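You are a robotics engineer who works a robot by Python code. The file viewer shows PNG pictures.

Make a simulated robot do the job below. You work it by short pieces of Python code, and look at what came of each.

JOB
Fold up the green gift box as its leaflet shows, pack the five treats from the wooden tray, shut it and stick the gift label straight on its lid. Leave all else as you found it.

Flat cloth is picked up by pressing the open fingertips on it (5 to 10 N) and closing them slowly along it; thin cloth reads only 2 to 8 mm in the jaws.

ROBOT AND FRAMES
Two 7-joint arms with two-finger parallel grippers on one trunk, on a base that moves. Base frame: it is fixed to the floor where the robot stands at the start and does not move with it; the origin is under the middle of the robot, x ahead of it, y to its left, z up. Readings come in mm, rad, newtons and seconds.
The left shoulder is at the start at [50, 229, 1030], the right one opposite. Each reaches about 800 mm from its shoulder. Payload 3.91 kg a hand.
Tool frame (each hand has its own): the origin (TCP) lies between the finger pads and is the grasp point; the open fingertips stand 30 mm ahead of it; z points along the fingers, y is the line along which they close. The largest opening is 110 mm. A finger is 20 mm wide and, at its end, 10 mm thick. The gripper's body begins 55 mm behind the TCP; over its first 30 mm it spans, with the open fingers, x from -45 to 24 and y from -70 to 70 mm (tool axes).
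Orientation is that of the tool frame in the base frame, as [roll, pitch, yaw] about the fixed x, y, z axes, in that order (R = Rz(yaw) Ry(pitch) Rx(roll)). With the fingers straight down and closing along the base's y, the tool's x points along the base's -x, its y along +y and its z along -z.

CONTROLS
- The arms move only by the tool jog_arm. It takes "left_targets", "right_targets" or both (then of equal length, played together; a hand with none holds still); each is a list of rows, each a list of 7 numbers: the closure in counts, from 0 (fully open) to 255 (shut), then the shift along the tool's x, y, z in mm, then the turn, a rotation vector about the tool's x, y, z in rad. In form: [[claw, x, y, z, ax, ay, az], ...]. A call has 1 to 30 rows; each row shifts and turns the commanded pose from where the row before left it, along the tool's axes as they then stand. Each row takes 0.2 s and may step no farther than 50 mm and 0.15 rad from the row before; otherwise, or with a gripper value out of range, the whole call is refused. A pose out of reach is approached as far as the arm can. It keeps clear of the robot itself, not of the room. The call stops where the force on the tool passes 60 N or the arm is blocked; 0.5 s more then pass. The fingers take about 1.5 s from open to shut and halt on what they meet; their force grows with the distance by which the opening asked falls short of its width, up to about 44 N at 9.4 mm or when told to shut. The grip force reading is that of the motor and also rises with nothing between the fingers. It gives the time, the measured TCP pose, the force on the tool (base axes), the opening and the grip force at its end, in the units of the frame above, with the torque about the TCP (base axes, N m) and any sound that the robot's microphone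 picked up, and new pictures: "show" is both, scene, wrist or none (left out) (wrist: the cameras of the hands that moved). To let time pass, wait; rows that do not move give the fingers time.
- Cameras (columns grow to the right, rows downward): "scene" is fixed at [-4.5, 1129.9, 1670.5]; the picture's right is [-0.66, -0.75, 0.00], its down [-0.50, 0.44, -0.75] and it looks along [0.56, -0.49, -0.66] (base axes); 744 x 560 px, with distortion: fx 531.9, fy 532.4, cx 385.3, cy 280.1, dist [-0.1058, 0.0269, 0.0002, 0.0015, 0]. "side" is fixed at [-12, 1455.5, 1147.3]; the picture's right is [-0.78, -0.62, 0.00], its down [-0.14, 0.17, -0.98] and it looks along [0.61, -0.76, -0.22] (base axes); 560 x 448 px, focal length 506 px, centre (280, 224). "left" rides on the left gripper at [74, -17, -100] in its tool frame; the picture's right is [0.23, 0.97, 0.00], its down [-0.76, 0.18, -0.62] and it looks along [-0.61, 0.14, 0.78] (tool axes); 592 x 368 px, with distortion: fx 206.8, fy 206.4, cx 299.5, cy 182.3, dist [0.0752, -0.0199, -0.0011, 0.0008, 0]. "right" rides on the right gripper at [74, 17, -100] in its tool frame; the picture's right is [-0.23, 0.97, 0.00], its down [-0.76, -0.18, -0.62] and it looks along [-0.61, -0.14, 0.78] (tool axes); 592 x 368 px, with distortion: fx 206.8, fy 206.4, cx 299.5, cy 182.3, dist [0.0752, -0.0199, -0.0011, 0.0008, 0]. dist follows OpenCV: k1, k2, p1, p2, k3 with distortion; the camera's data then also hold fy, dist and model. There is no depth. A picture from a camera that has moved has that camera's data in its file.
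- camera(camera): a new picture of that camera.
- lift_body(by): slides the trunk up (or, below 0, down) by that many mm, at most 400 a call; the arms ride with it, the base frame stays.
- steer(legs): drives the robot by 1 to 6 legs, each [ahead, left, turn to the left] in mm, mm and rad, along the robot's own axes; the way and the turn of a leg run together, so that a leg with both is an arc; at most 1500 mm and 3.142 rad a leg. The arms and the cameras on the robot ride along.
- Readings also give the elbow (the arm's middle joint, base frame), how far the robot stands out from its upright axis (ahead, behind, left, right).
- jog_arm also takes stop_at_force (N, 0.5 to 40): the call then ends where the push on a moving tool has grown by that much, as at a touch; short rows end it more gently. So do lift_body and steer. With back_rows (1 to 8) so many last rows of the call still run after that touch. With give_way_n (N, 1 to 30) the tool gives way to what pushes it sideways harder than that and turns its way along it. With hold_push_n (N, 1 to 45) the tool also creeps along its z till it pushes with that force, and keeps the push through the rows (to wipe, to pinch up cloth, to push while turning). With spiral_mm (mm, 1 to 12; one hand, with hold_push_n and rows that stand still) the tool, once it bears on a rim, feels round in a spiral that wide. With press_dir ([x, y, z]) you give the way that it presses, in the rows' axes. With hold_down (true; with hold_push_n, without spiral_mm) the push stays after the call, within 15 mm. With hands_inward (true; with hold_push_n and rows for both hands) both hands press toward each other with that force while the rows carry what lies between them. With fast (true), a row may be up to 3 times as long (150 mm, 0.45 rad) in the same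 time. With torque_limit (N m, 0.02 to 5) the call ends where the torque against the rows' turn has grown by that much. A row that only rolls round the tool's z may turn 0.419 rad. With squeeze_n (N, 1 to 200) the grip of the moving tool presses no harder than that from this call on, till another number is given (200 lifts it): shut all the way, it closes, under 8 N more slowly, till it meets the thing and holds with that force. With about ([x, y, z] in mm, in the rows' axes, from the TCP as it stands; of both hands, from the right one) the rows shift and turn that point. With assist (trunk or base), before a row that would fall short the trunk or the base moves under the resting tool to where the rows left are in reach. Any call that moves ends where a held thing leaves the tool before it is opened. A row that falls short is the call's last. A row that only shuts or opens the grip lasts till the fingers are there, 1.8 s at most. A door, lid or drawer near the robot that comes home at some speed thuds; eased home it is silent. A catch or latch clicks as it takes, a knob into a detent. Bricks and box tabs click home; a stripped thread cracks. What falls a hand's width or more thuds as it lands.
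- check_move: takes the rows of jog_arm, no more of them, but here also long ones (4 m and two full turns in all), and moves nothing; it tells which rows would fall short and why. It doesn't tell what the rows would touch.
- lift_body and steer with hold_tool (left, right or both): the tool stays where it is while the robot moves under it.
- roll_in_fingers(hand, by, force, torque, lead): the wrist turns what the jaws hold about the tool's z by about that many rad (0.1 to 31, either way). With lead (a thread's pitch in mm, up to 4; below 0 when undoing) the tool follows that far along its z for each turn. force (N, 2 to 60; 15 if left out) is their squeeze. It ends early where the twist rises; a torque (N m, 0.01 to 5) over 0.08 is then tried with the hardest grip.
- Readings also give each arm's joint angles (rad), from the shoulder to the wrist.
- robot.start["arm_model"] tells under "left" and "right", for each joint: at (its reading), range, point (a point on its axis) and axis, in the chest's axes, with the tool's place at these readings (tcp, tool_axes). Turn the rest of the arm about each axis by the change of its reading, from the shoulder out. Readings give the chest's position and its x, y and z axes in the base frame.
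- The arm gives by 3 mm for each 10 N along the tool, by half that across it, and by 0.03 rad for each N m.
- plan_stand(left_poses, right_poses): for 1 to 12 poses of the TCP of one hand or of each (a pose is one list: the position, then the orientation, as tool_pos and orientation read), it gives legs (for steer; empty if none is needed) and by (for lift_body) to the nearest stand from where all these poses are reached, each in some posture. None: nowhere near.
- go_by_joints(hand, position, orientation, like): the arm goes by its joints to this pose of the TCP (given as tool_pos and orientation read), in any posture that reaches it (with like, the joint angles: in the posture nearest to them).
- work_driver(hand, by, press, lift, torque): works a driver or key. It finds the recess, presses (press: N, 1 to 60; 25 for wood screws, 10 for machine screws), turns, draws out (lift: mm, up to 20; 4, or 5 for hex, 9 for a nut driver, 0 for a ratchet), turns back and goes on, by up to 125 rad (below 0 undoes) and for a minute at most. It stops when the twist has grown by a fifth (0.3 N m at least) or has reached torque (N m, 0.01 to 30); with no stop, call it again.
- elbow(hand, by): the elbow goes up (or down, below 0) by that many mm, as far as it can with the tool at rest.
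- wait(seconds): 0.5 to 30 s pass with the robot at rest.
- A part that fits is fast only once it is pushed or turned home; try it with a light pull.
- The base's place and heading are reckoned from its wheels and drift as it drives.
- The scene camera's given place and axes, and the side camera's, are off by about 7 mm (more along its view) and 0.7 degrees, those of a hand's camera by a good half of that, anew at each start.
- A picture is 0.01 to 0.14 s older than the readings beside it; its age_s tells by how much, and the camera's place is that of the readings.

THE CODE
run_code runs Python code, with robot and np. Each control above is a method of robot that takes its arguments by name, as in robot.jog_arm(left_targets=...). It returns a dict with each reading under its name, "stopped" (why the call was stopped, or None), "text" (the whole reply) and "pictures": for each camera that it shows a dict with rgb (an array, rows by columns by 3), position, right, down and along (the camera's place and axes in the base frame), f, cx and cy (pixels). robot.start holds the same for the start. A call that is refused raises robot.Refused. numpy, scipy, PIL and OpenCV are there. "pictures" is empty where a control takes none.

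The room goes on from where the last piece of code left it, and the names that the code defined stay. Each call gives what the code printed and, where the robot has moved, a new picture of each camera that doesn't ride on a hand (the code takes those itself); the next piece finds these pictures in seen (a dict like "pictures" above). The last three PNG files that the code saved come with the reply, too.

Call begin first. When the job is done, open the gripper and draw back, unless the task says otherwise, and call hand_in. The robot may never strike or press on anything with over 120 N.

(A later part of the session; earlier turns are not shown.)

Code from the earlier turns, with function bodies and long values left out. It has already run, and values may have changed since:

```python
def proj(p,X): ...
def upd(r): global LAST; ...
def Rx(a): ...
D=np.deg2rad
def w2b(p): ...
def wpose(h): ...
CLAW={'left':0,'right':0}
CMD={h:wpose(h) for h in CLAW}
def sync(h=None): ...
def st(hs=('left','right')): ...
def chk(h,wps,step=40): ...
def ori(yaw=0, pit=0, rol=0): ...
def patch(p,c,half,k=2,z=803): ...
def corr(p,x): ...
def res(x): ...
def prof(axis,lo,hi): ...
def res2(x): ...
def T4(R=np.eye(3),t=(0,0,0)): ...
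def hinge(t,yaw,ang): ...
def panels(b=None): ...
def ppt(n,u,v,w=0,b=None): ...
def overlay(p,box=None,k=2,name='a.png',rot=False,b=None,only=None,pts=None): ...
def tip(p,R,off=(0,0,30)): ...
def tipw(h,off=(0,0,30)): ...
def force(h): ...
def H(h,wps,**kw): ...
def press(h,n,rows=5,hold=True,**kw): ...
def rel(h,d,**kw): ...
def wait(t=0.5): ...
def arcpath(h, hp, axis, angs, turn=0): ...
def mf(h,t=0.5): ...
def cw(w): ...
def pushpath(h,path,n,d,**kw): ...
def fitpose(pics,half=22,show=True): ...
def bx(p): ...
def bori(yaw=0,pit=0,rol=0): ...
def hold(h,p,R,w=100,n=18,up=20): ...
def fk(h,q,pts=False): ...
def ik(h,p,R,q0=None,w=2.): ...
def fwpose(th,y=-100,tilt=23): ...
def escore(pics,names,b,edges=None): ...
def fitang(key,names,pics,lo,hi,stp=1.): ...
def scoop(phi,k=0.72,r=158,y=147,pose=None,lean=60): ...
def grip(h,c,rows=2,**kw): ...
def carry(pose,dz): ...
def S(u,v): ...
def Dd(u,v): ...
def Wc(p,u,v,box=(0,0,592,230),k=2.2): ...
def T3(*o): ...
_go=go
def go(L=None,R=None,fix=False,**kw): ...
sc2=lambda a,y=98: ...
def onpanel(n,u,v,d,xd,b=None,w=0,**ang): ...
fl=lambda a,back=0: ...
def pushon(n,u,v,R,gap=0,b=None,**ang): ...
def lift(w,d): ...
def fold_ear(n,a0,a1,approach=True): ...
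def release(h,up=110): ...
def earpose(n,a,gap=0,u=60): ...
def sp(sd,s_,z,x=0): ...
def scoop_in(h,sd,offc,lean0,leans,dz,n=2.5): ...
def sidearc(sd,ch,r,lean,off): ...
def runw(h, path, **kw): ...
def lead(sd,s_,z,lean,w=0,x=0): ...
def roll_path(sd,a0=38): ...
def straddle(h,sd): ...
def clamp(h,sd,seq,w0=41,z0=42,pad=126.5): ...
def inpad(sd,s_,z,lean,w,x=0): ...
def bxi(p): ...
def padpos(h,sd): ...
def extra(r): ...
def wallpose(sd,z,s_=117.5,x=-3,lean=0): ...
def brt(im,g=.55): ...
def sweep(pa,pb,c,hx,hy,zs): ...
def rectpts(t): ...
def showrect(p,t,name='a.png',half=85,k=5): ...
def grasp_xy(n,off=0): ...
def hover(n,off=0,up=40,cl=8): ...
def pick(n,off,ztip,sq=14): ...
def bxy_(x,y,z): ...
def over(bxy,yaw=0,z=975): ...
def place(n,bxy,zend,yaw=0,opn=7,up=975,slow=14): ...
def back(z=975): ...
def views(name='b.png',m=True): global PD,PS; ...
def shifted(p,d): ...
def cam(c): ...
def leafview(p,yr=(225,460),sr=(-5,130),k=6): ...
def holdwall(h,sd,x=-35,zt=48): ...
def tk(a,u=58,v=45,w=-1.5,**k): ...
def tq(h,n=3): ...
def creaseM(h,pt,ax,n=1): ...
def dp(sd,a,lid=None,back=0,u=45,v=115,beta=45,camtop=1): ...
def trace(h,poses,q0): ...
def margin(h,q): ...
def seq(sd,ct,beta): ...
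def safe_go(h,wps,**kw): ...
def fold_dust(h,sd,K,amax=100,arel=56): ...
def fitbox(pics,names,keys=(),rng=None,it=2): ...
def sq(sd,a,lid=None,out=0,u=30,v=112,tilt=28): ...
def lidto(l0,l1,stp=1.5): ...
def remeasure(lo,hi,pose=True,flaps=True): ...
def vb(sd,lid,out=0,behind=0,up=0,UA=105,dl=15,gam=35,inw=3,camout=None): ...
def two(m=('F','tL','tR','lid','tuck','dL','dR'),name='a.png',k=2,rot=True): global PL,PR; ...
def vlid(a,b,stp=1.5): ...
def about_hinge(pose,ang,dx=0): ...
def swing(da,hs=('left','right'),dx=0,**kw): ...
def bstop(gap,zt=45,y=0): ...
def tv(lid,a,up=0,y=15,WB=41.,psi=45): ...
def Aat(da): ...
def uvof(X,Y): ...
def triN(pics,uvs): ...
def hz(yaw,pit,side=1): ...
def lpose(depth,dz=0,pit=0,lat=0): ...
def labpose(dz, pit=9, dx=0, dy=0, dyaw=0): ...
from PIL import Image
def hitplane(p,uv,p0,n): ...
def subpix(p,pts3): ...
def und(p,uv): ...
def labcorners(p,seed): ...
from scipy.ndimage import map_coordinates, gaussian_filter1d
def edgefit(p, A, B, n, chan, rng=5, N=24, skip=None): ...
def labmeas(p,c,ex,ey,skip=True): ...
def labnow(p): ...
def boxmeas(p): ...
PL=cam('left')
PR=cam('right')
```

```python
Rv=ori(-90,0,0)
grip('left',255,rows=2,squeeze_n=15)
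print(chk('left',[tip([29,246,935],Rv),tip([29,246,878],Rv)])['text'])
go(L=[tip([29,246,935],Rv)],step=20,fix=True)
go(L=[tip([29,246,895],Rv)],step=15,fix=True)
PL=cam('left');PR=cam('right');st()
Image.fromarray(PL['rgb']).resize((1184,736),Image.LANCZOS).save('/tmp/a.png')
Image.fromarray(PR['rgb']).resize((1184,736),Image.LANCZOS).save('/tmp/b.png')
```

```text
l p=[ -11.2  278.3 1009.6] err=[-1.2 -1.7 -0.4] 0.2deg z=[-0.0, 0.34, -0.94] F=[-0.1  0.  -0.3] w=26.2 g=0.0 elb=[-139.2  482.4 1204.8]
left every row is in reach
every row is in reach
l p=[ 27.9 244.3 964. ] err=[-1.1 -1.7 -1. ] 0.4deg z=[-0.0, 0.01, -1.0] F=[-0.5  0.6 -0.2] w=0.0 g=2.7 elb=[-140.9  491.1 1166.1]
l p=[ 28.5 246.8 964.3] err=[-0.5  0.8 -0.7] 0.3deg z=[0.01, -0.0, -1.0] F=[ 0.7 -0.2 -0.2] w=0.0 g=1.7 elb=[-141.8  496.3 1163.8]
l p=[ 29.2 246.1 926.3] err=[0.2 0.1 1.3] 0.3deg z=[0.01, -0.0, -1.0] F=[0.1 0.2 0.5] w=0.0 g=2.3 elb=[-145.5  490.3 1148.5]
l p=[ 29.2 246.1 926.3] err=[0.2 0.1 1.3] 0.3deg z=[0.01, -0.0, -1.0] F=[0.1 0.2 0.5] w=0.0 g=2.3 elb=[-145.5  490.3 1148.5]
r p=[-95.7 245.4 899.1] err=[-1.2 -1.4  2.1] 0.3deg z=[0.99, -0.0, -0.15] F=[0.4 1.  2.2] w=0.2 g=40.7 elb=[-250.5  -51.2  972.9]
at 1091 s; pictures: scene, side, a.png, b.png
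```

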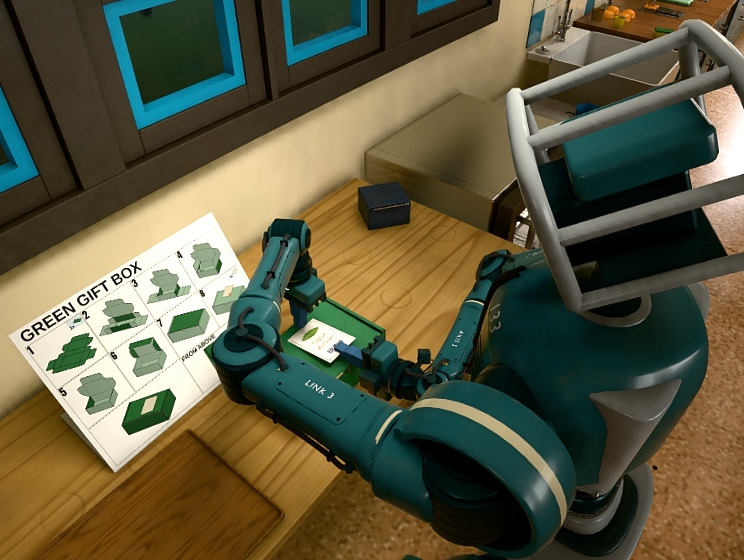

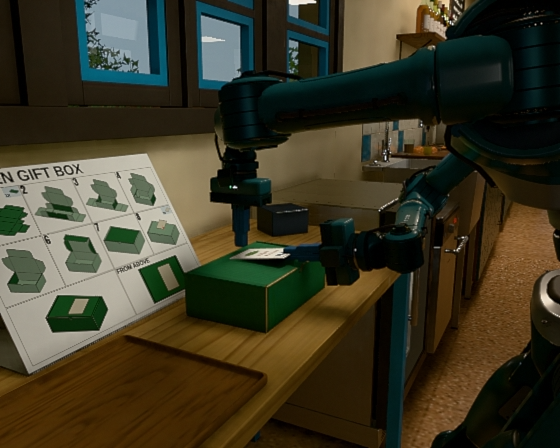

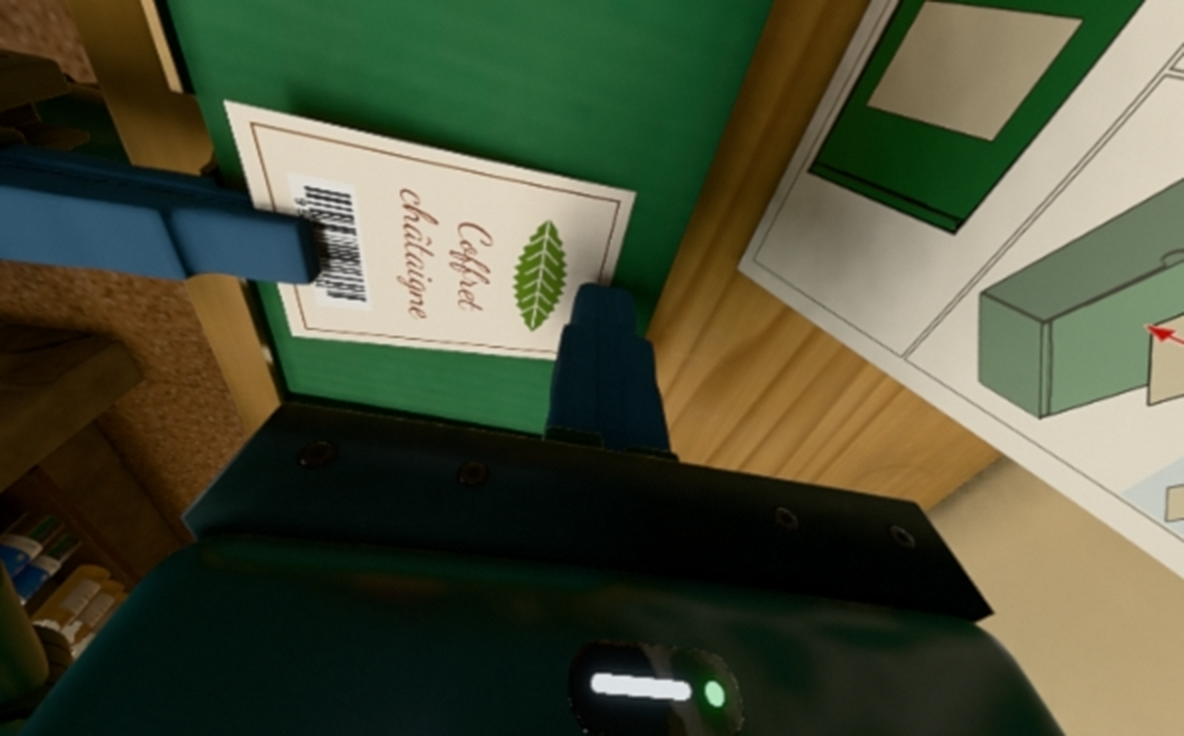

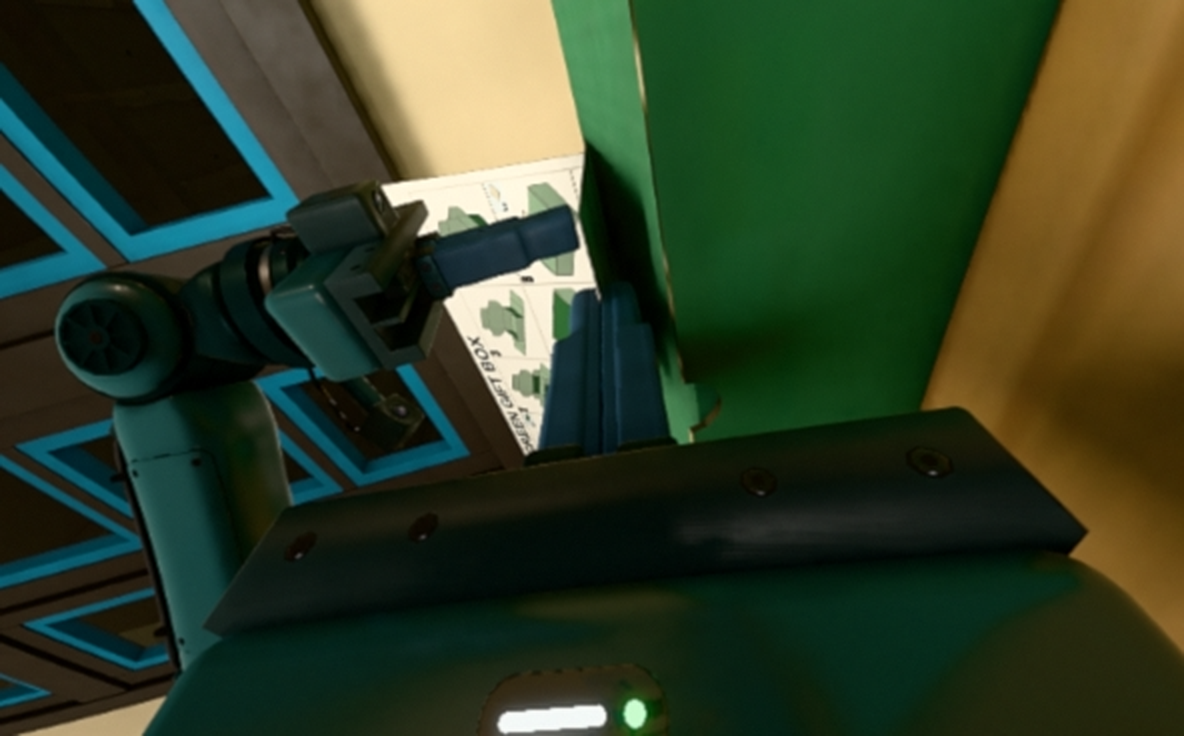

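```python
go(L=[tip([26,246,888],Rv)],step=5,stop_at_force=3)
go(L=[tip([26,246,877],Rv)],step=1.2,stop_at_force=3.5)
wait(0.5);st()
PL=cam('left');labnow(PL)
Image.fromarray(PL['rgb']).resize((1184,736),Image.LANCZOS).save('/tmp/a.png')
```

```text
l p=[ 26.4 245.9 919.1] err=[ 0.4 -0.1  1.1] 0.3deg z=[0.01, -0.0, -1.0] F=[0.3 0.1 0.6] w=0.0 g=2.4 elb=[-143.2  495.5 1144.9]
  >> stopped in row 9 (left hand): touch
l p=[ 27.2 246.1 912.3] err=[0. 0. 0.] 0.0deg z=[0.01, -0.0, -1.0] F=[ 1.3 -0.3  0.9] w=0.0 g=2.3 elb=[-146.1  491.1 1138.1]
l p=[ 27.1 246.1 912.3] err=[-0.1  0.   0. ] 0.0deg z=[0.01, -0.0, -1.0] F=[ 0.1 -0.5 -0.2] w=0.0 g=2.4 elb=[-146.1  491.1 1138.1]
r p=[-95.8 245.4 899.2] err=[-1.3 -1.4  2.2] 0.5deg z=[0.99, -0.01, -0.15] F=[0.5 1.  0.7] w=0.2 g=40.0 elb=[-250.5  -51.2  972.9]
pred centre [-23.7 245.  888.3] yaw -0.3
L [283.7  -0.    0.1]
R [207.1  -0.6   0.8]
far [32.4 -0.1  1.3]
near [-80.3  -0.1   0. ]
at 1095 s; pictures: scene, side, a.png
```

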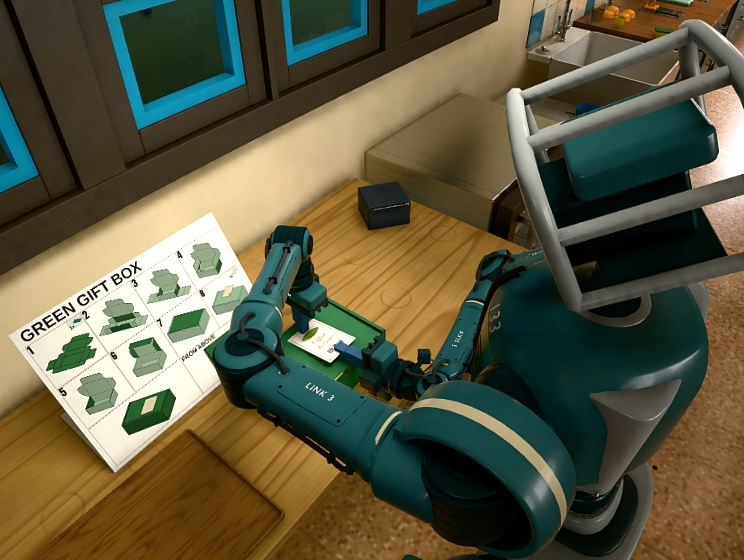

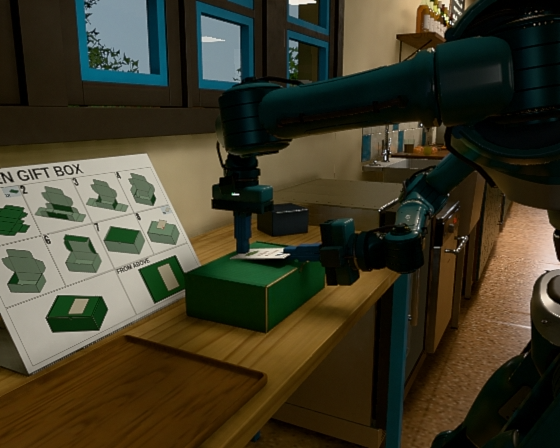

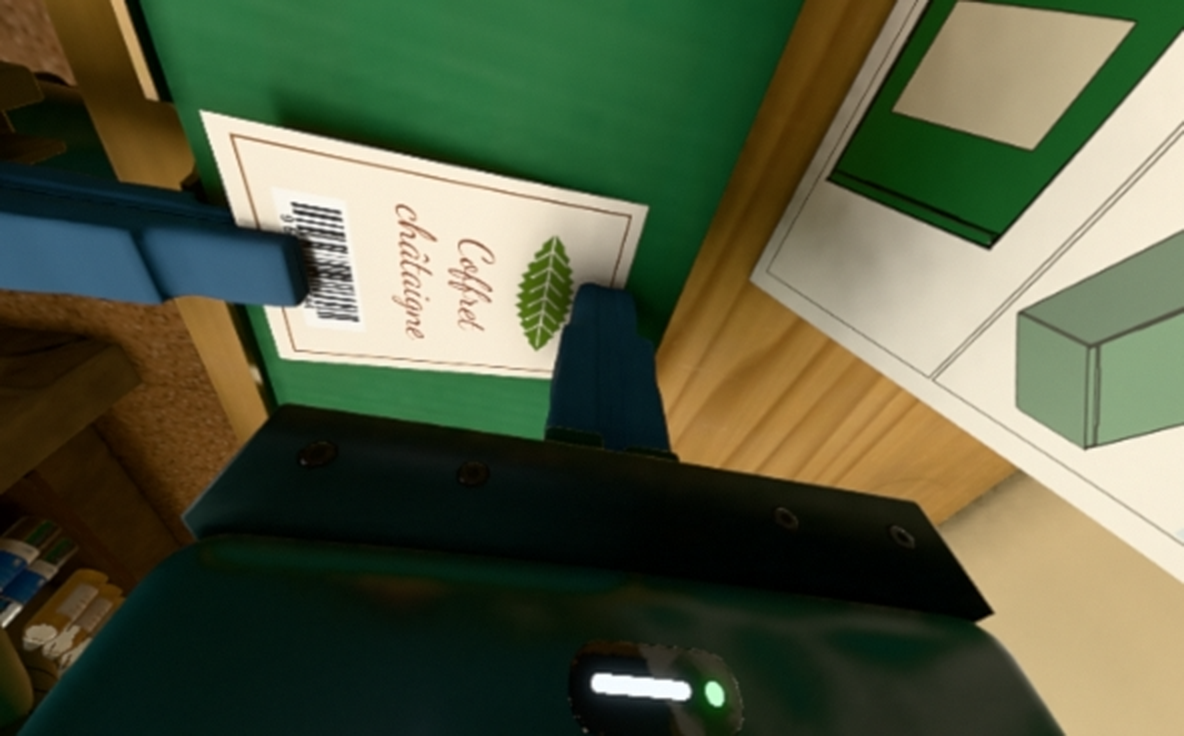

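```python
press('left',4.5,rows=5,hold=False)
wait(0.5);st()
print(cw(7))
```

```text
l p=[ 27.  246.1 911.9] err=[0. 0. 0.] 0.0deg z=[0.01, -0.0, -1.0] F=[0.  0.  4.9] w=0.0 g=2.6 elb=[-146.1  491.1 1138.1]
l p=[ 27.  246.1 911.9] err=[0. 0. 0.] 0.0deg z=[0.01, -0.0, -1.0] F=[-0.2  1.   3.8] w=0.0 g=2.4 elb=[-146.1  491.1 1138.1]
r p=[-95.8 245.4 899.2] err=[-1.3 -1.4  2.2] 0.5deg z=[0.99, -0.01, -0.15] F=[ 0.3 -0.7  0.1] w=0.2 g=40.6 elb=[-250.5  -51.2  972.9]
239
at 1096 s; pictures: scene, side
```

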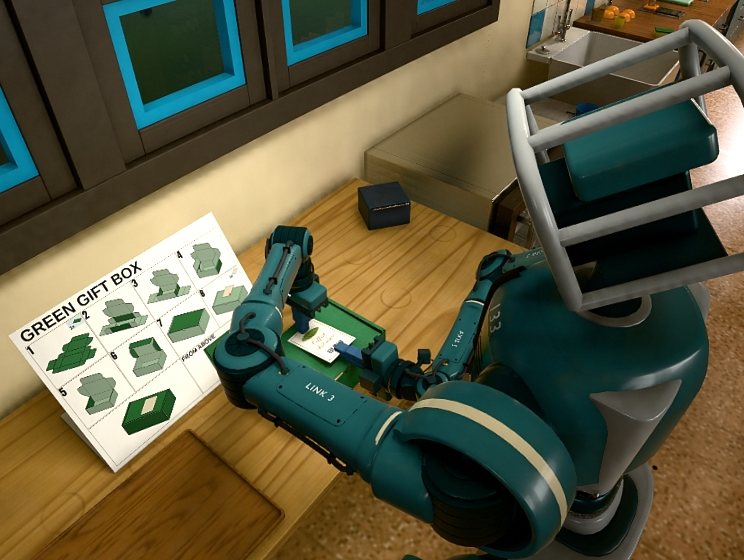

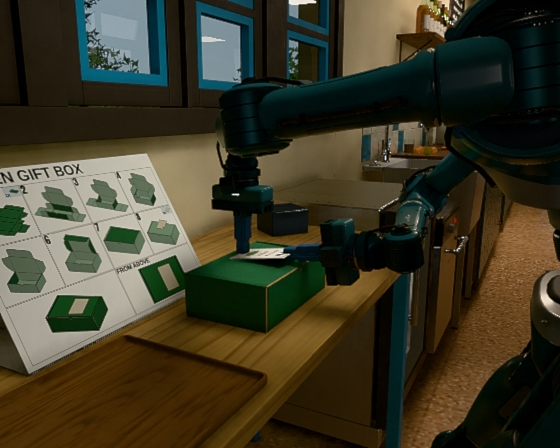

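```python
grip('right',cw(5),rows=4)
wait(0.5);st()
press('left',4.5,rows=4,hold=False)
PL=cam('left');labnow(PL);PR=cam('right')
Image.fromarray(PL['rgb']).resize((1184,736),Image.LANCZOS).save('/tmp/a.png')
Image.fromarray(PR['rgb']).crop((240,40,400,240)).resize((800,1000),Image.LANCZOS).save('/tmp/b.png')
```

```text
r p=[-96.  245.4 899.2] err=[-1.5 -1.3  2.2] 0.5deg z=[0.99, -0.01, -0.15] F=[0.1 0.1 0.2] w=6.3 g=0.2 elb=[-250.5  -51.2  972.9]
l p=[ 25.5 245.1 912.7] err=[-1.5 -1.   0.8] 0.0deg z=[0.01, -0.0, -1.0] F=[ 0.5 -0.2  4.3] w=0.0 g=2.2 elb=[-146.6  491.4 1137.4]
r p=[-96.  245.4 899.2] err=[-1.5 -1.3  2.2] 0.5deg z=[0.99, -0.01, -0.15] F=[ 1.   0.  -0.6] w=6.3 g=0.4 elb=[-250.5  -51.2  972.9]
l p=[ 25.6 245.1 912.5] err=[0. 0. 0.] 0.0deg z=[0.0, -0.0, -1.0] F=[0.4 0.6 3.7] w=0.0 g=2.1 elb=[-146.6  491.4 1137.4]
pred centre [-24.  245.  888.3] yaw -0.3
L [285.8  -0.5   0.1]
R [209.5  -2.2   1.1]
far [31.7  0.6  1.8]
near [-79.8  -0.    0.1]
at 1099 s; pictures: scene, side, a.png, b.png
```

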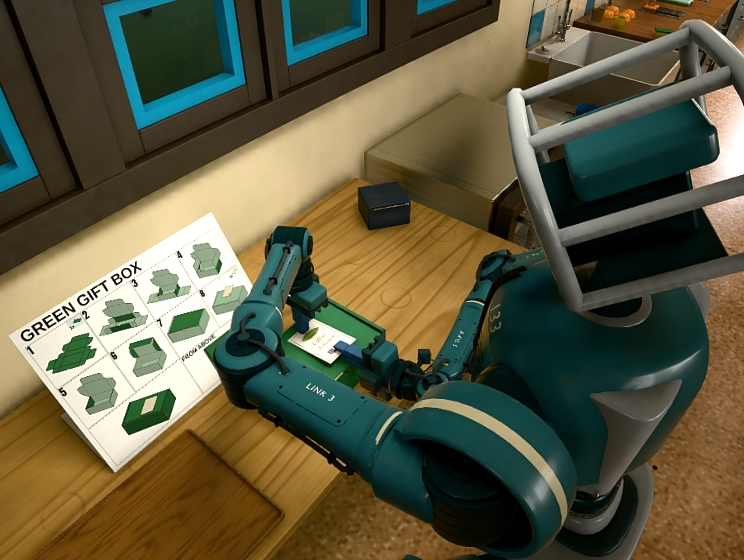

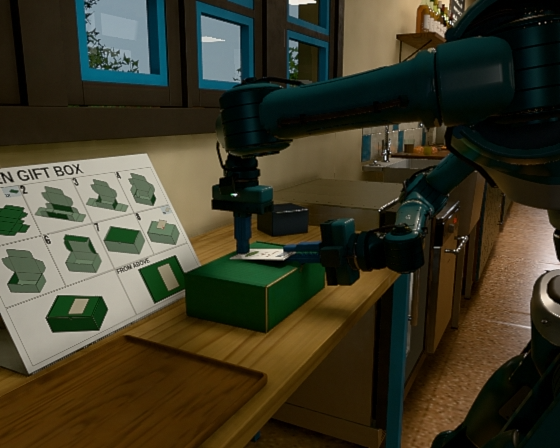

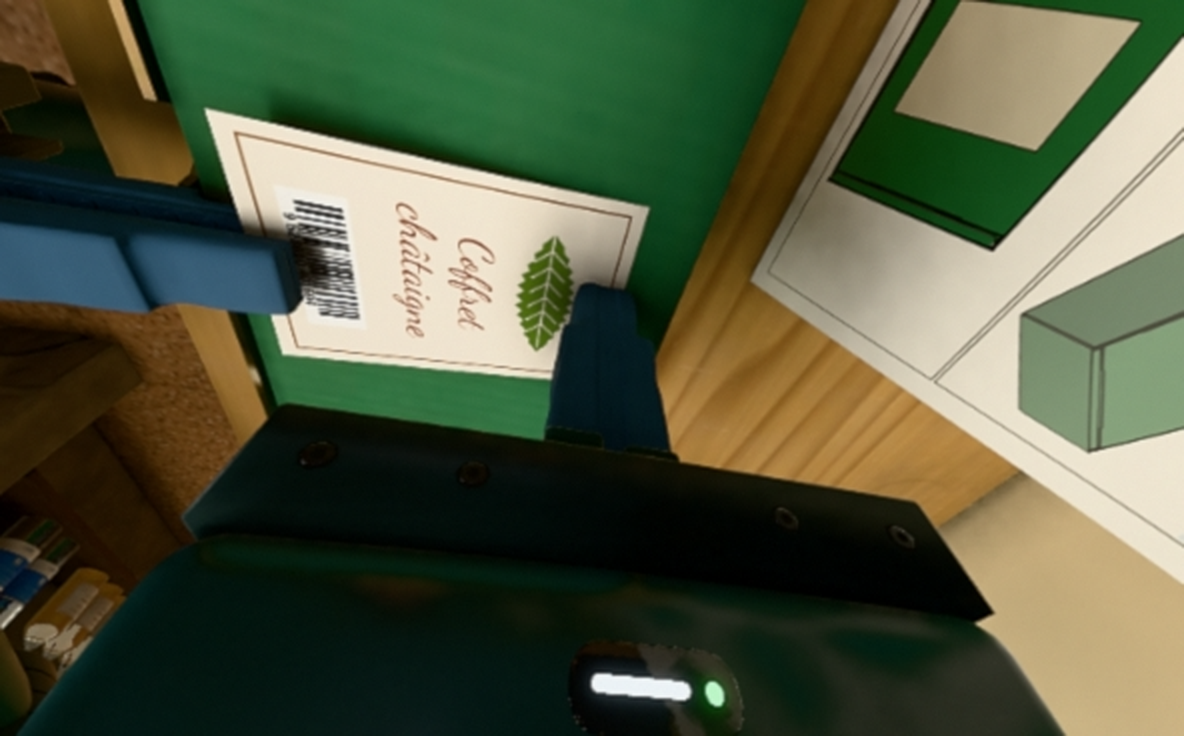

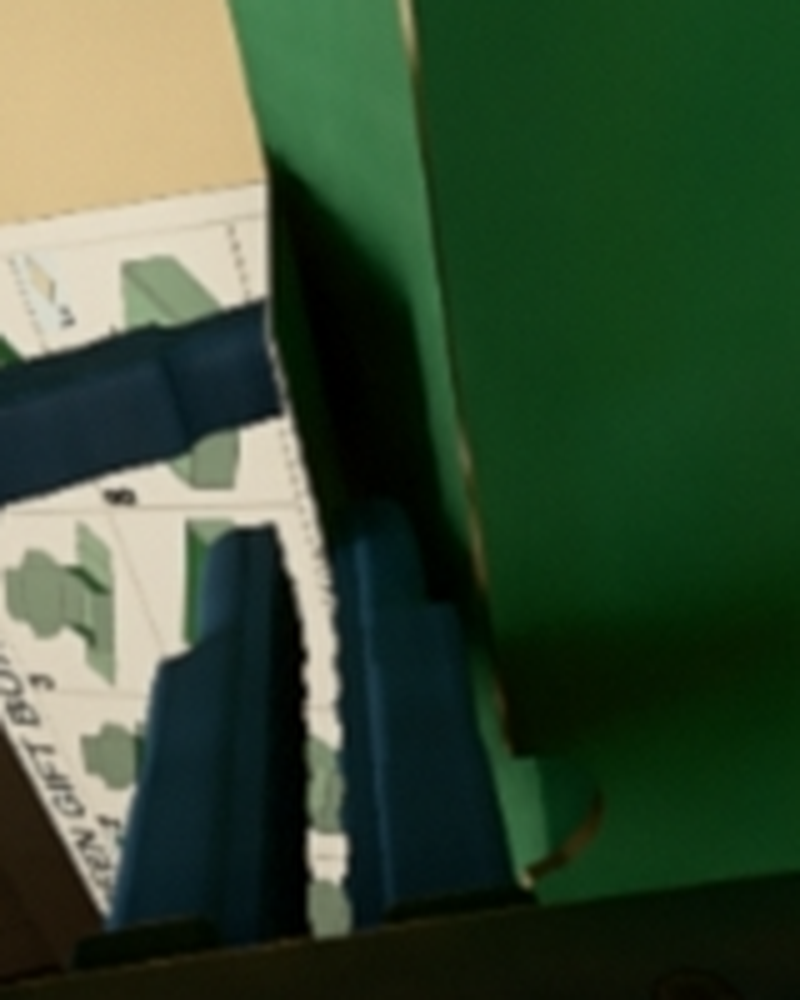

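```python
sync('right')
p0,R0=CMD['right']
w1=(p0-R0[:,2]*26,R0)
print(chk('right',[w1,lift(w1,[-10,0,30])])['text'])
_go(R=[w1],step=3,stop_at_force=3)
wait(0.5);st()
PL=cam('left');PR=cam('right')
Image.fromarray(PL['rgb']).resize((1184,736),Image.LANCZOS).save('/tmp/a.png')
Image.fromarray(PR['rgb']).crop((240,40,400,240)).resize((800,1000),Image.LANCZOS).save('/tmp/b.png')
```

```text
right every row is in reach
every row is in reach
r p=[-121.9  246.2  902.9] err=[-0.   0.7 -0.2] 0.0deg z=[0.99, -0.01, -0.15] F=[ 0.1 -0.5  0.3] w=6.2 g=0.0 elb=[-257.7  -46.1  963.6]
l p=[ 24.5 246.3 910.9] err=[-1.1  1.2 -1.6] 0.1deg z=[0.01, -0.0, -1.0] F=[-0.5  1.   0.4] w=0.0 g=2.0 elb=[-146.6  491.4 1137.4]
r p=[-121.3  246.3  903. ] err=[ 0.5  0.8 -0.1] 0.0deg z=[0.99, -0.01, -0.15] F=[ 0.2 -0.4  0.5] w=6.2 g=0.1 elb=[-259.5  -47.2  963.4]
at 1102 s; pictures: scene, side, a.png, b.png
```

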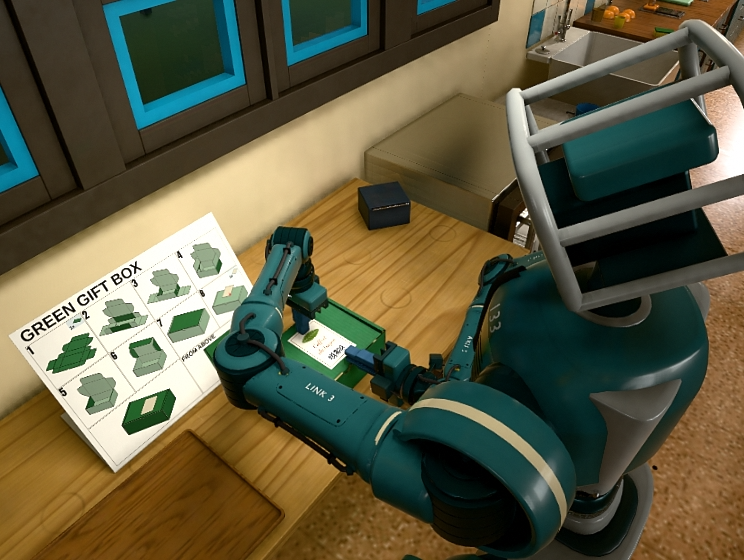

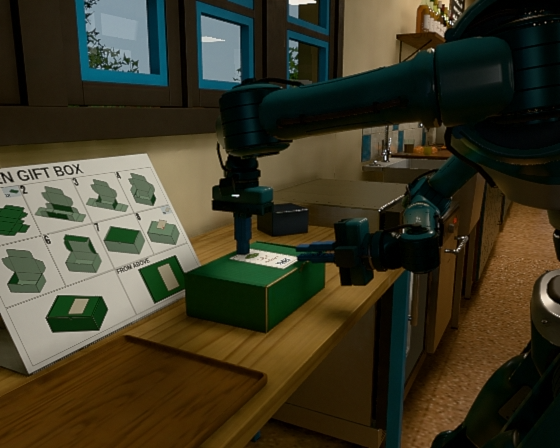

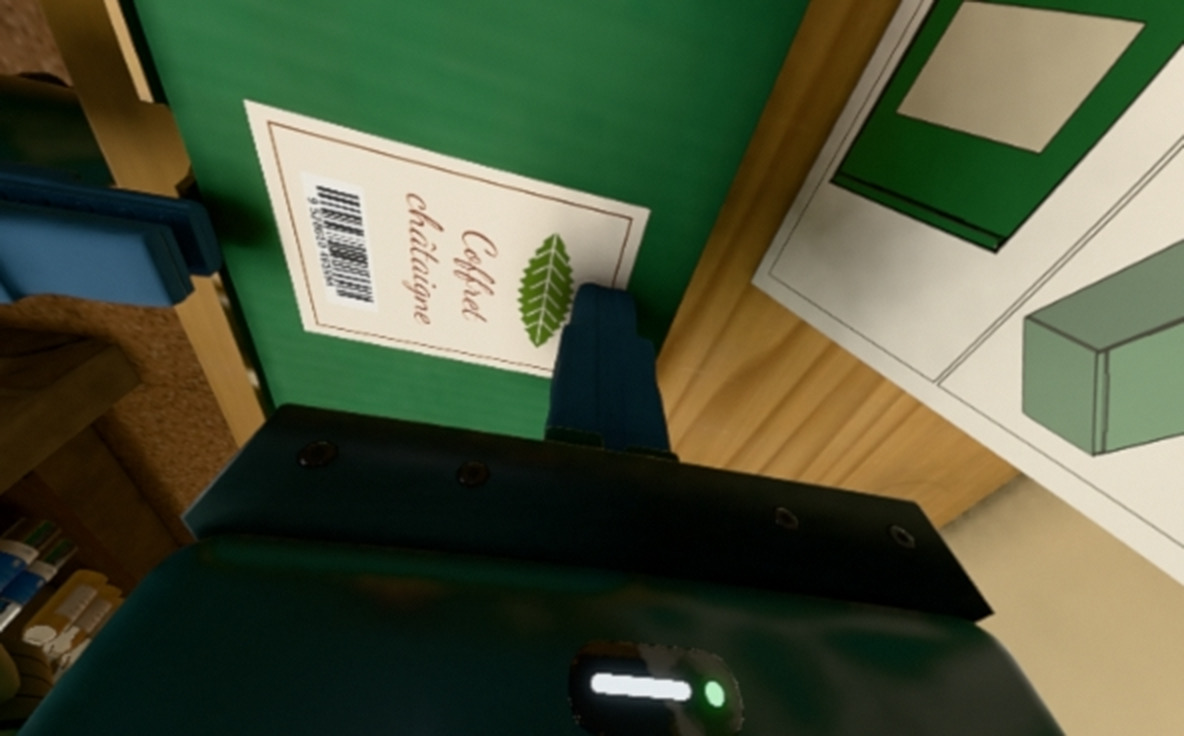

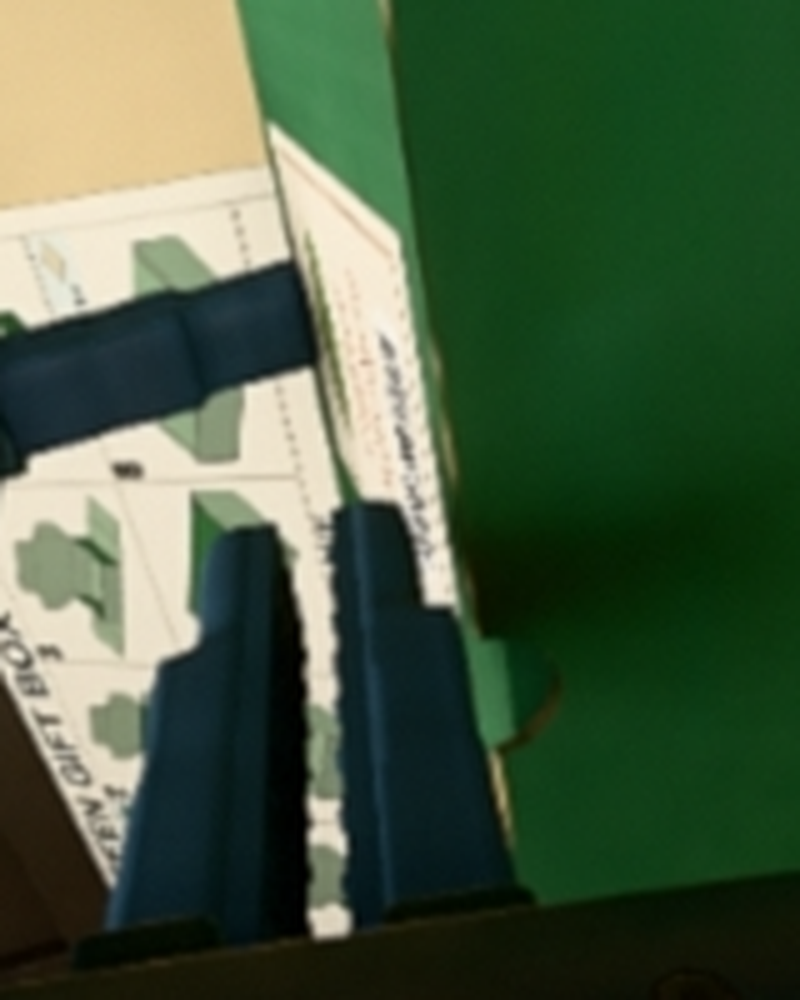

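```python
press('left',10,rows=6,hold=False)
wait(0.5);st(['left'])
go(L=[lift(wpose('left'),[0,0,18])],step=6)
p0,R0=CMD['right']
wps=[(p0+[-10,0,40],R0),(p0+[-10,-120,70],R0)]
print(chk('right',wps)['text'])
go(R=wps,step=25,stop_at_force=None) if False else go(R=wps,step=25)
PL=cam('left')
def flatmeas(p,c=(-25,246,878)):
    ex=np.array([np.cos(D(2.2)),0,np.sin(D(2.2))]);ey=np.array([0,1.,0])
    return labmeas(p,np.array(c,float),ex,ey,skip=False)
flatmeas(PL);boxmeas(PL)
Image.fromarray(PL['rgb']).resize((1184,736),Image.LANCZOS).save('/tmp/a.png')
```

```text
l p=[ 24.6 246.3 910.5] err=[0. 0. 0.] 0.0deg z=[0.01, -0.0, -1.0] F=[-3.4  1.4 10.9] w=0.0 g=2.6 elb=[-146.8  488.  1138.8]
l p=[ 24.6 246.3 910.5] err=[0. 0. 0.] 0.0deg z=[0.01, -0.0, -1.0] F=[-3.2  0.2 10.2] w=0.0 g=2.1 elb=[-146.8  488.  1138.8]
l p=[ 27.1 246.4 923.4] err=[ 2.6  0.1 -5.1] 0.1deg z=[0.01, -0.0, -1.0] F=[ 0.3 -1.1 -0.3] w=0.0 g=2.1 elb=[-144.   492.3 1144.4]
right every row is in reach
every row is in reach
r p=[-131.1  128.7  974.3] err=[0.8 3.2 1.2] 0.3deg z=[0.99, -0.0, -0.15] F=[-0.  -0.2  0. ] w=6.2 g=0.0 elb=[-315.6 -172.3  997.4]
L [284.4   0.3   0.1]
R [207.7   1.1   1. ]
far [31.9 -1.3  1.5]
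near [-83.2  -0.1   0.1]
back 52.37 1.13 2.41
left 385.05 -1.95 1.94
front inner -103.57 0.98 0.75
at 1106 s; pictures: scene, side, a.png
```

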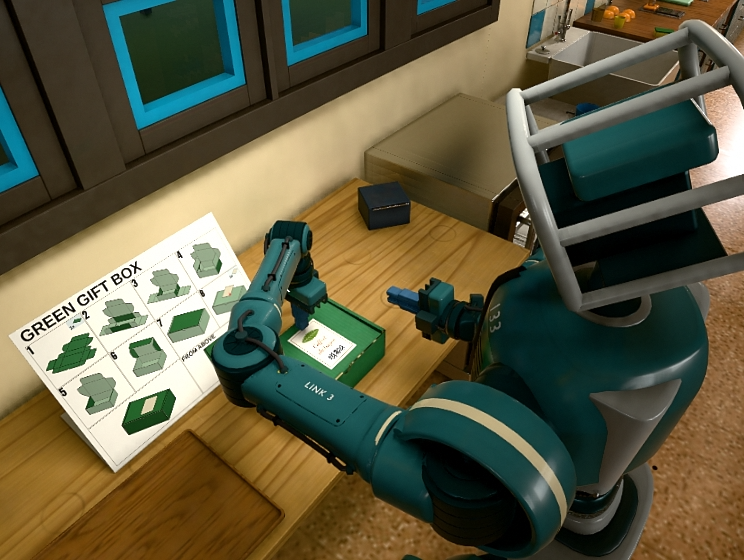

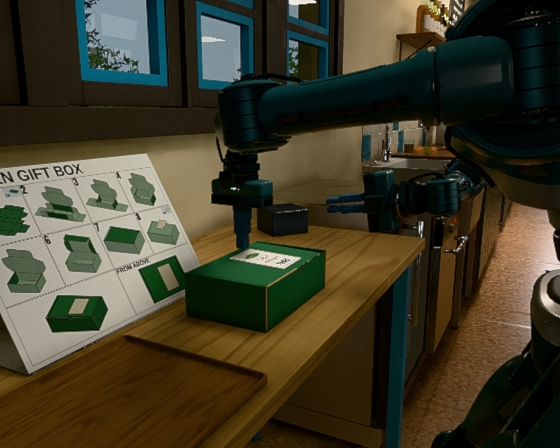

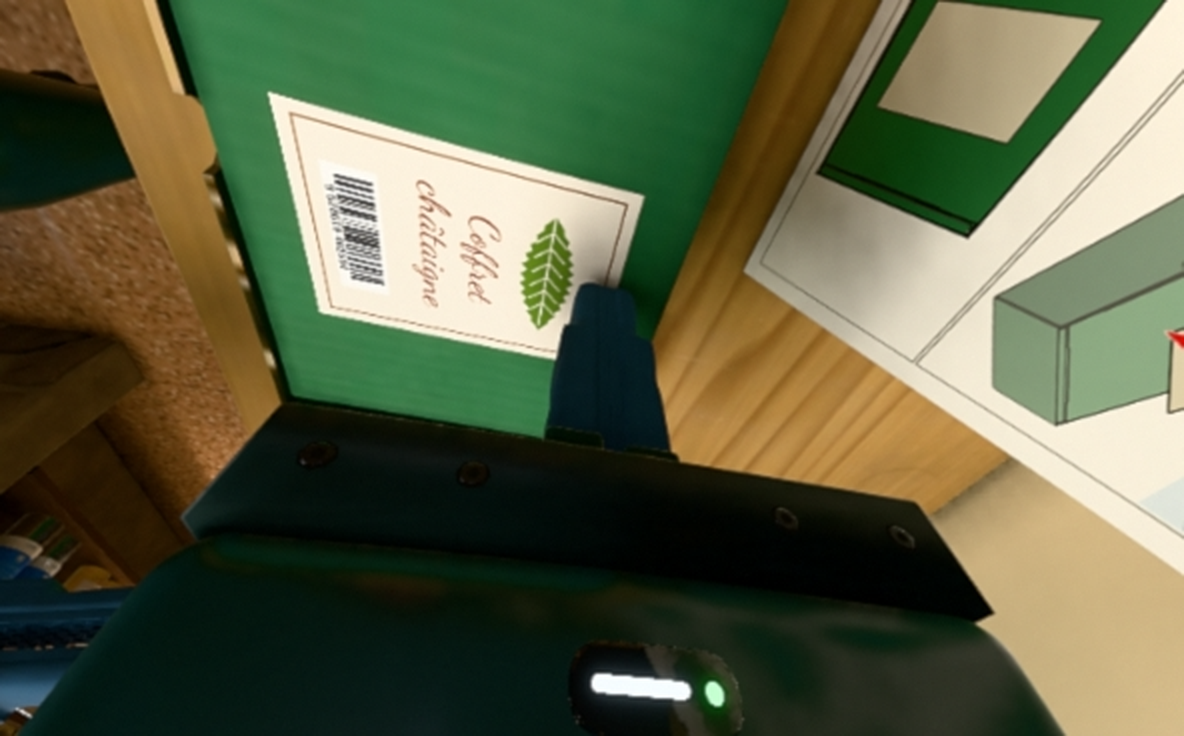

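```python
def dab(x,y,n=8,rows=6):
    zl=880.5-(25-x)*np.tan(D(2.3))
    sync('left')
    go(L=[tip([x,y,zl+12],Rv)],step=20,quiet=True)
    r=go(L=[tip([x,y,zl-6],Rv)],step=2,stop_at_force=3,quiet=True)
    z0=tipw('left',(0,0,30))[2]
    r=upd(robot.jog_arm(left_targets=[[CLAW['left'],0,0,0,0,0,0]]*rows,hold_push_n=n));extra(r);sync('left')
    t=tipw('left',(0,0,30));print('dab',t.round(1),'touch z',round(z0,1),'F',force('left').round(1))
    _go(L=[lift(wpose('left'),[0,0,16])],step=8,quiet=True)
    return t
for x in (0,-25,-50): dab(x,246)
PL=cam('left');flatmeas(PL)
Image.fromarray(PL['rgb']).resize((1184,736),Image.LANCZOS).save('/tmp/a.png')
```

```text
>> stopped in row 8 (left hand): touch
dab [ -0.5 246.  880.5] touch z 880.9 F [-1.5  1.6  7.9]
  >> stopped in row 9 (left hand): touch
dab [-25.1 246.3 878.5] touch z 878.9 F [-2.9  2.7  8.5]
  >> stopped in row 9 (left hand): touch
dab [-50.7 246.  878.2] touch z 878.5 F [-0.6  2.3  7.6]
L [283.9   0.2   0.1]
R [207.8  -0.4   1.5]
far [30.6  0.1  0. ]
near [-83.9  -0.    0.1]
at 1122 s; pictures: scene, side, a.png
```

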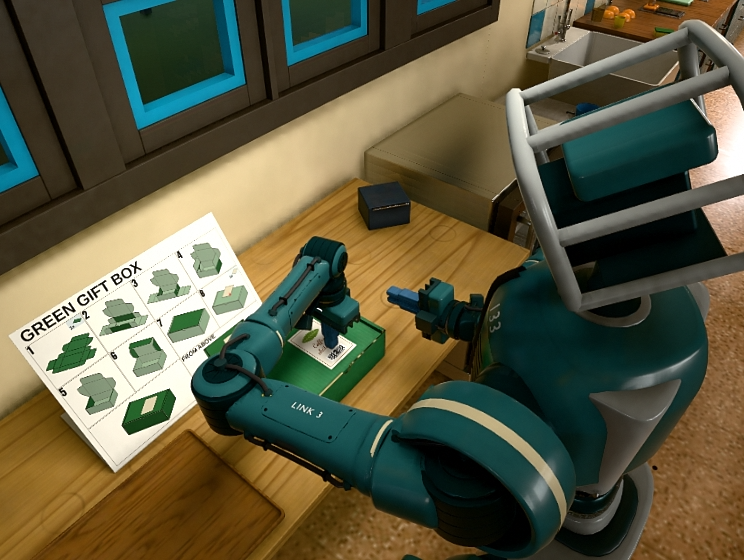

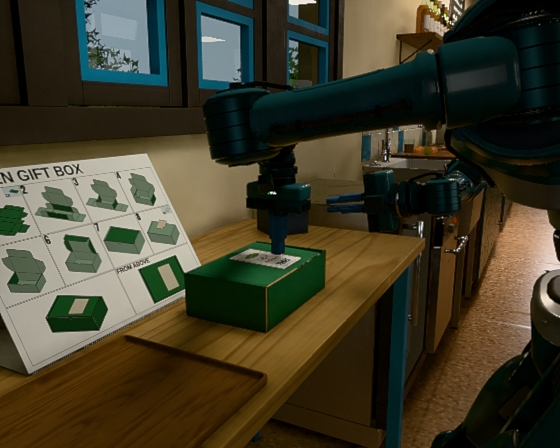

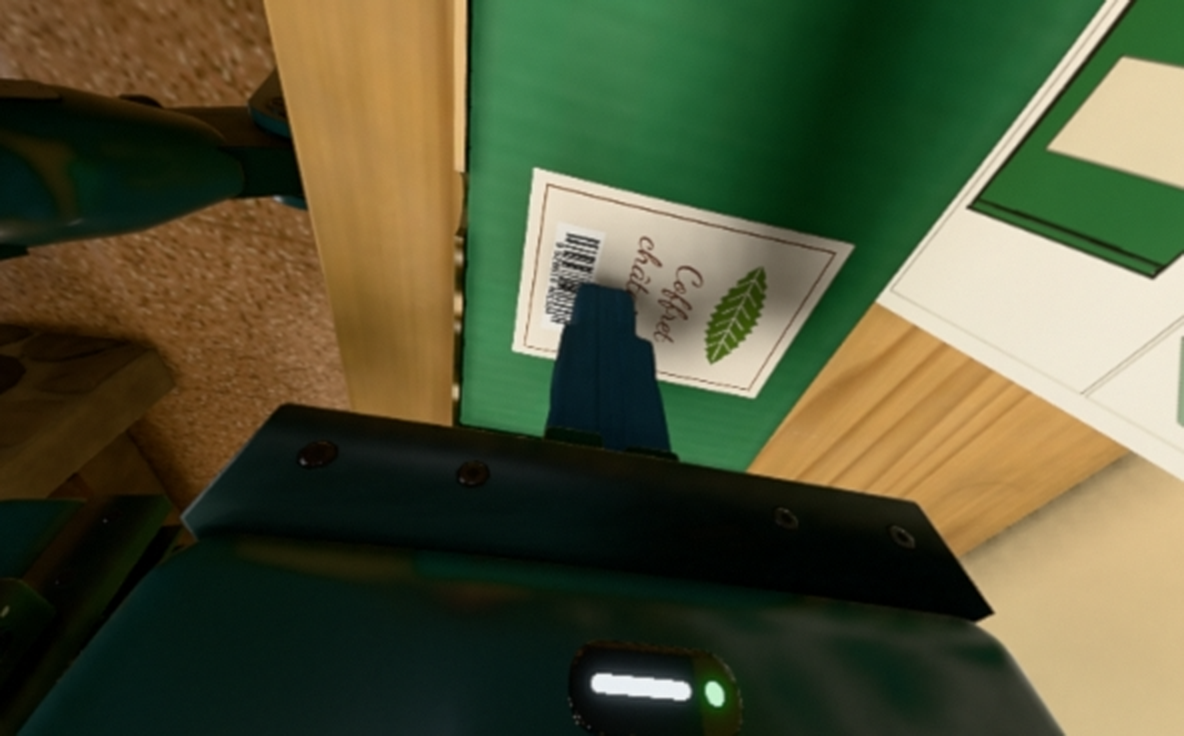

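```python
dab(-72,246,n=9)
for x in (-71,-48,-25,-3,19): dab(x,272,n=9)
for x in (19,-3,-25,-48,-71): dab(x,220,n=9)
PL=cam('left');flatmeas(PL)
Image.fromarray(PL['rgb']).resize((1184,736),Image.LANCZOS).save('/tmp/a.png')
```

```text
>> stopped in row 8 (left hand): touch
dab [-70.8 246.1 877.4] touch z 877.9 F [-1.7  1.4  8.3]
  >> stopped in row 8 (left hand): touch
dab [-70.6 272.1 878. ] touch z 878.5 F [-0.8  2.1  9. ]
  >> stopped in row 8 (left hand): touch
dab [-47.7 272.  878.1] touch z 878.4 F [-1.8  0.8  8.1]
  >> stopped in row 8 (left hand): touch
dab [-25.2 272.3 878.4] touch z 878.7 F [-2.6  2.7  8.6]
  >> stopped in row 8 (left hand): touch
dab [ -3.8 271.2 879.2] touch z 879.5 F [-2.   0.8  8.5]
  >> stopped in row 8 (left hand): touch
dab [ 19.4 273.4 880.3] touch z 880.8 F [1.1 2.4 7.8]
  >> stopped in row 8 (left hand): touch
dab [ 17.6 219.9 880.5] touch z 880.9 F [-0.7  2.   9.1]
  >> stopped in row 8 (left hand): touch
dab [ -2.3 220.1 880.1] touch z 880.5 F [-1.1  1.3  8.5]
  >> stopped in row 8 (left hand): touch
dab [-25.5 220.8 878.6] touch z 878.9 F [-0.8  2.3  7.7]
  >> stopped in row 8 (left hand): touch
dab [-46.2 220.5 877. ] touch z 877.4 F [ 1.3 -1.   9.6]
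  >> stopped in row 9 (left hand): touch
dab [-72.8 220.  878.1] touch z 878.6 F [-2.3  1.2  8.3]
L [284.1   0.3   0. ]
R [208.2  -1.8   1.1]
far [31.9  0.3  0. ]
near [-82.3   1.    0.5]
at 1178 s; pictures: scene, side, a.png
```

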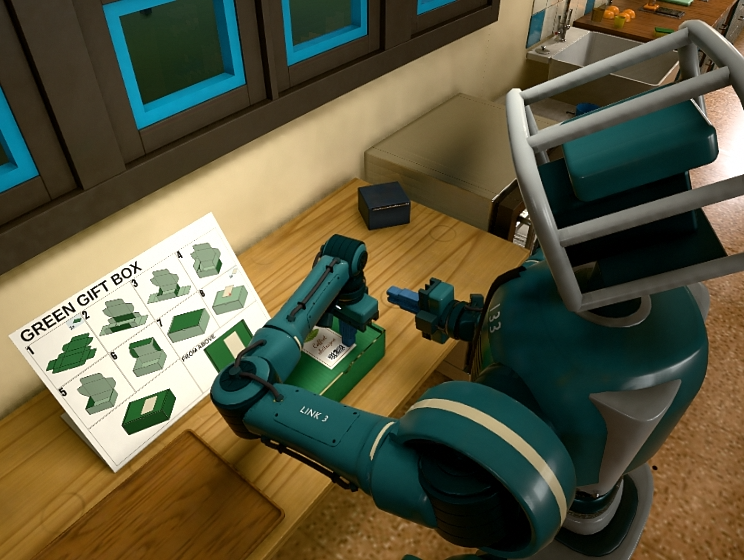

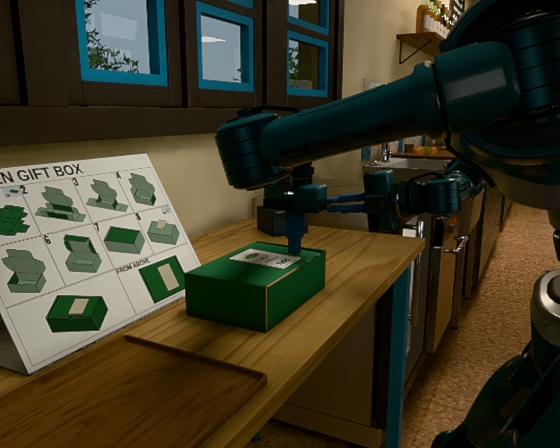

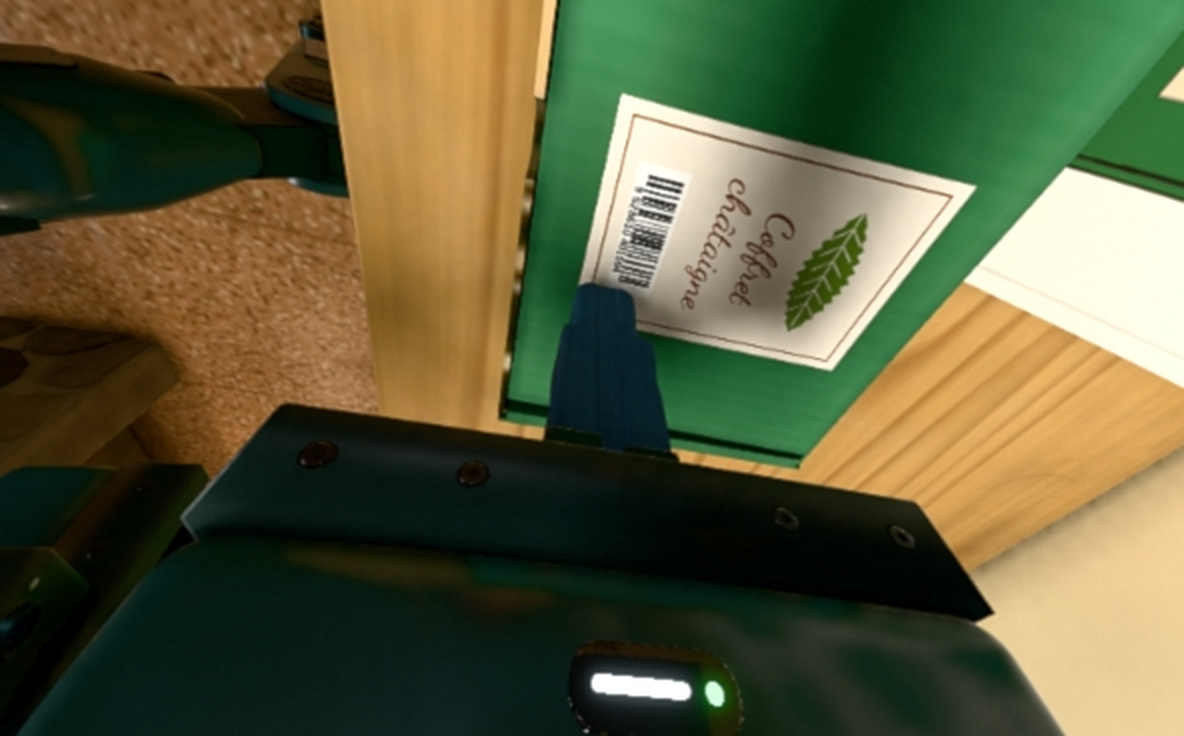

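```python
dab(-25,246,n=13,rows=8)
sync('left')
go(L=[tip([-25,246,890],Rv)],step=10,quiet=True)
go(L=[tip([-25,246,872],Rv)],step=2,stop_at_force=2.5,quiet=True)
press('left',2,rows=4,hold=False)
P0=cam('left');S0=cam('scene')
# rub: 5 mm along +x (tool y or -y) with 2 N
p,R=wpose('left');d=R.T@np.array([1.,0,0])
r=upd(robot.jog_arm(left_targets=[[255,*(d*1.0*[1,1,0]),0,0,0]]*5,hold_push_n=2));extra(r);sync('left');st(['left'])
P1=cam('left');S1=cam('scene')
_go(L=[lift(wpose('left'),[0,0,20])],step=8,quiet=True)
for P in(P0,P1):
    flatmeas(P)
    X=np.array([1.,0,0])
    E=edgefit(P,np.array([52,230,880.5]),np.array([52,300,880.5]),X,lambda g:g[...,0],rng=8);print('back edge',np.median(E[:,0]).round(2))
Image.fromarray(np.vstack([P0['rgb'],P1['rgb']])).resize((1184,1472),Image.LANCZOS).save('/tmp/a.png')
```

```text
>> stopped in row 9 (left hand): touch
dab [-23.4 244.9 880.1] touch z 880.6 F [-2.   3.1 13.6]
  >> stopped in row 7 (left hand): touch
l p=[-25.1 245.4 909.8] err=[0. 0. 0.] 0.0deg z=[0.0, 0.0, -1.0] F=[ 0.  -0.4  2.5] w=0.0 g=2.3 elb=[-157.4  518.2 1102.5]
l p=[-22.1 246.2 908.4] err=[0. 0. 0.] 0.0deg z=[-0.0, 0.0, -1.0] F=[-3.4 -0.3  2.6] w=0.0 g=2.3 elb=[-157.7  511.6 1102.8]
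L [284.1   0.3   0.1]
R [207.4   0.8   1.5]
far [32.5  0.1  0. ]
near [-82.3  -0.1   0.1]
back edge 53.1
L [283.1   0.3   0.1]
R [207.3   1.5   2. ]
far [33.2  0.2  0. ]
near [-82.2  -0.1   0.1]
back edge 54.0
at 1190 s; pictures: scene, side, a.png
```

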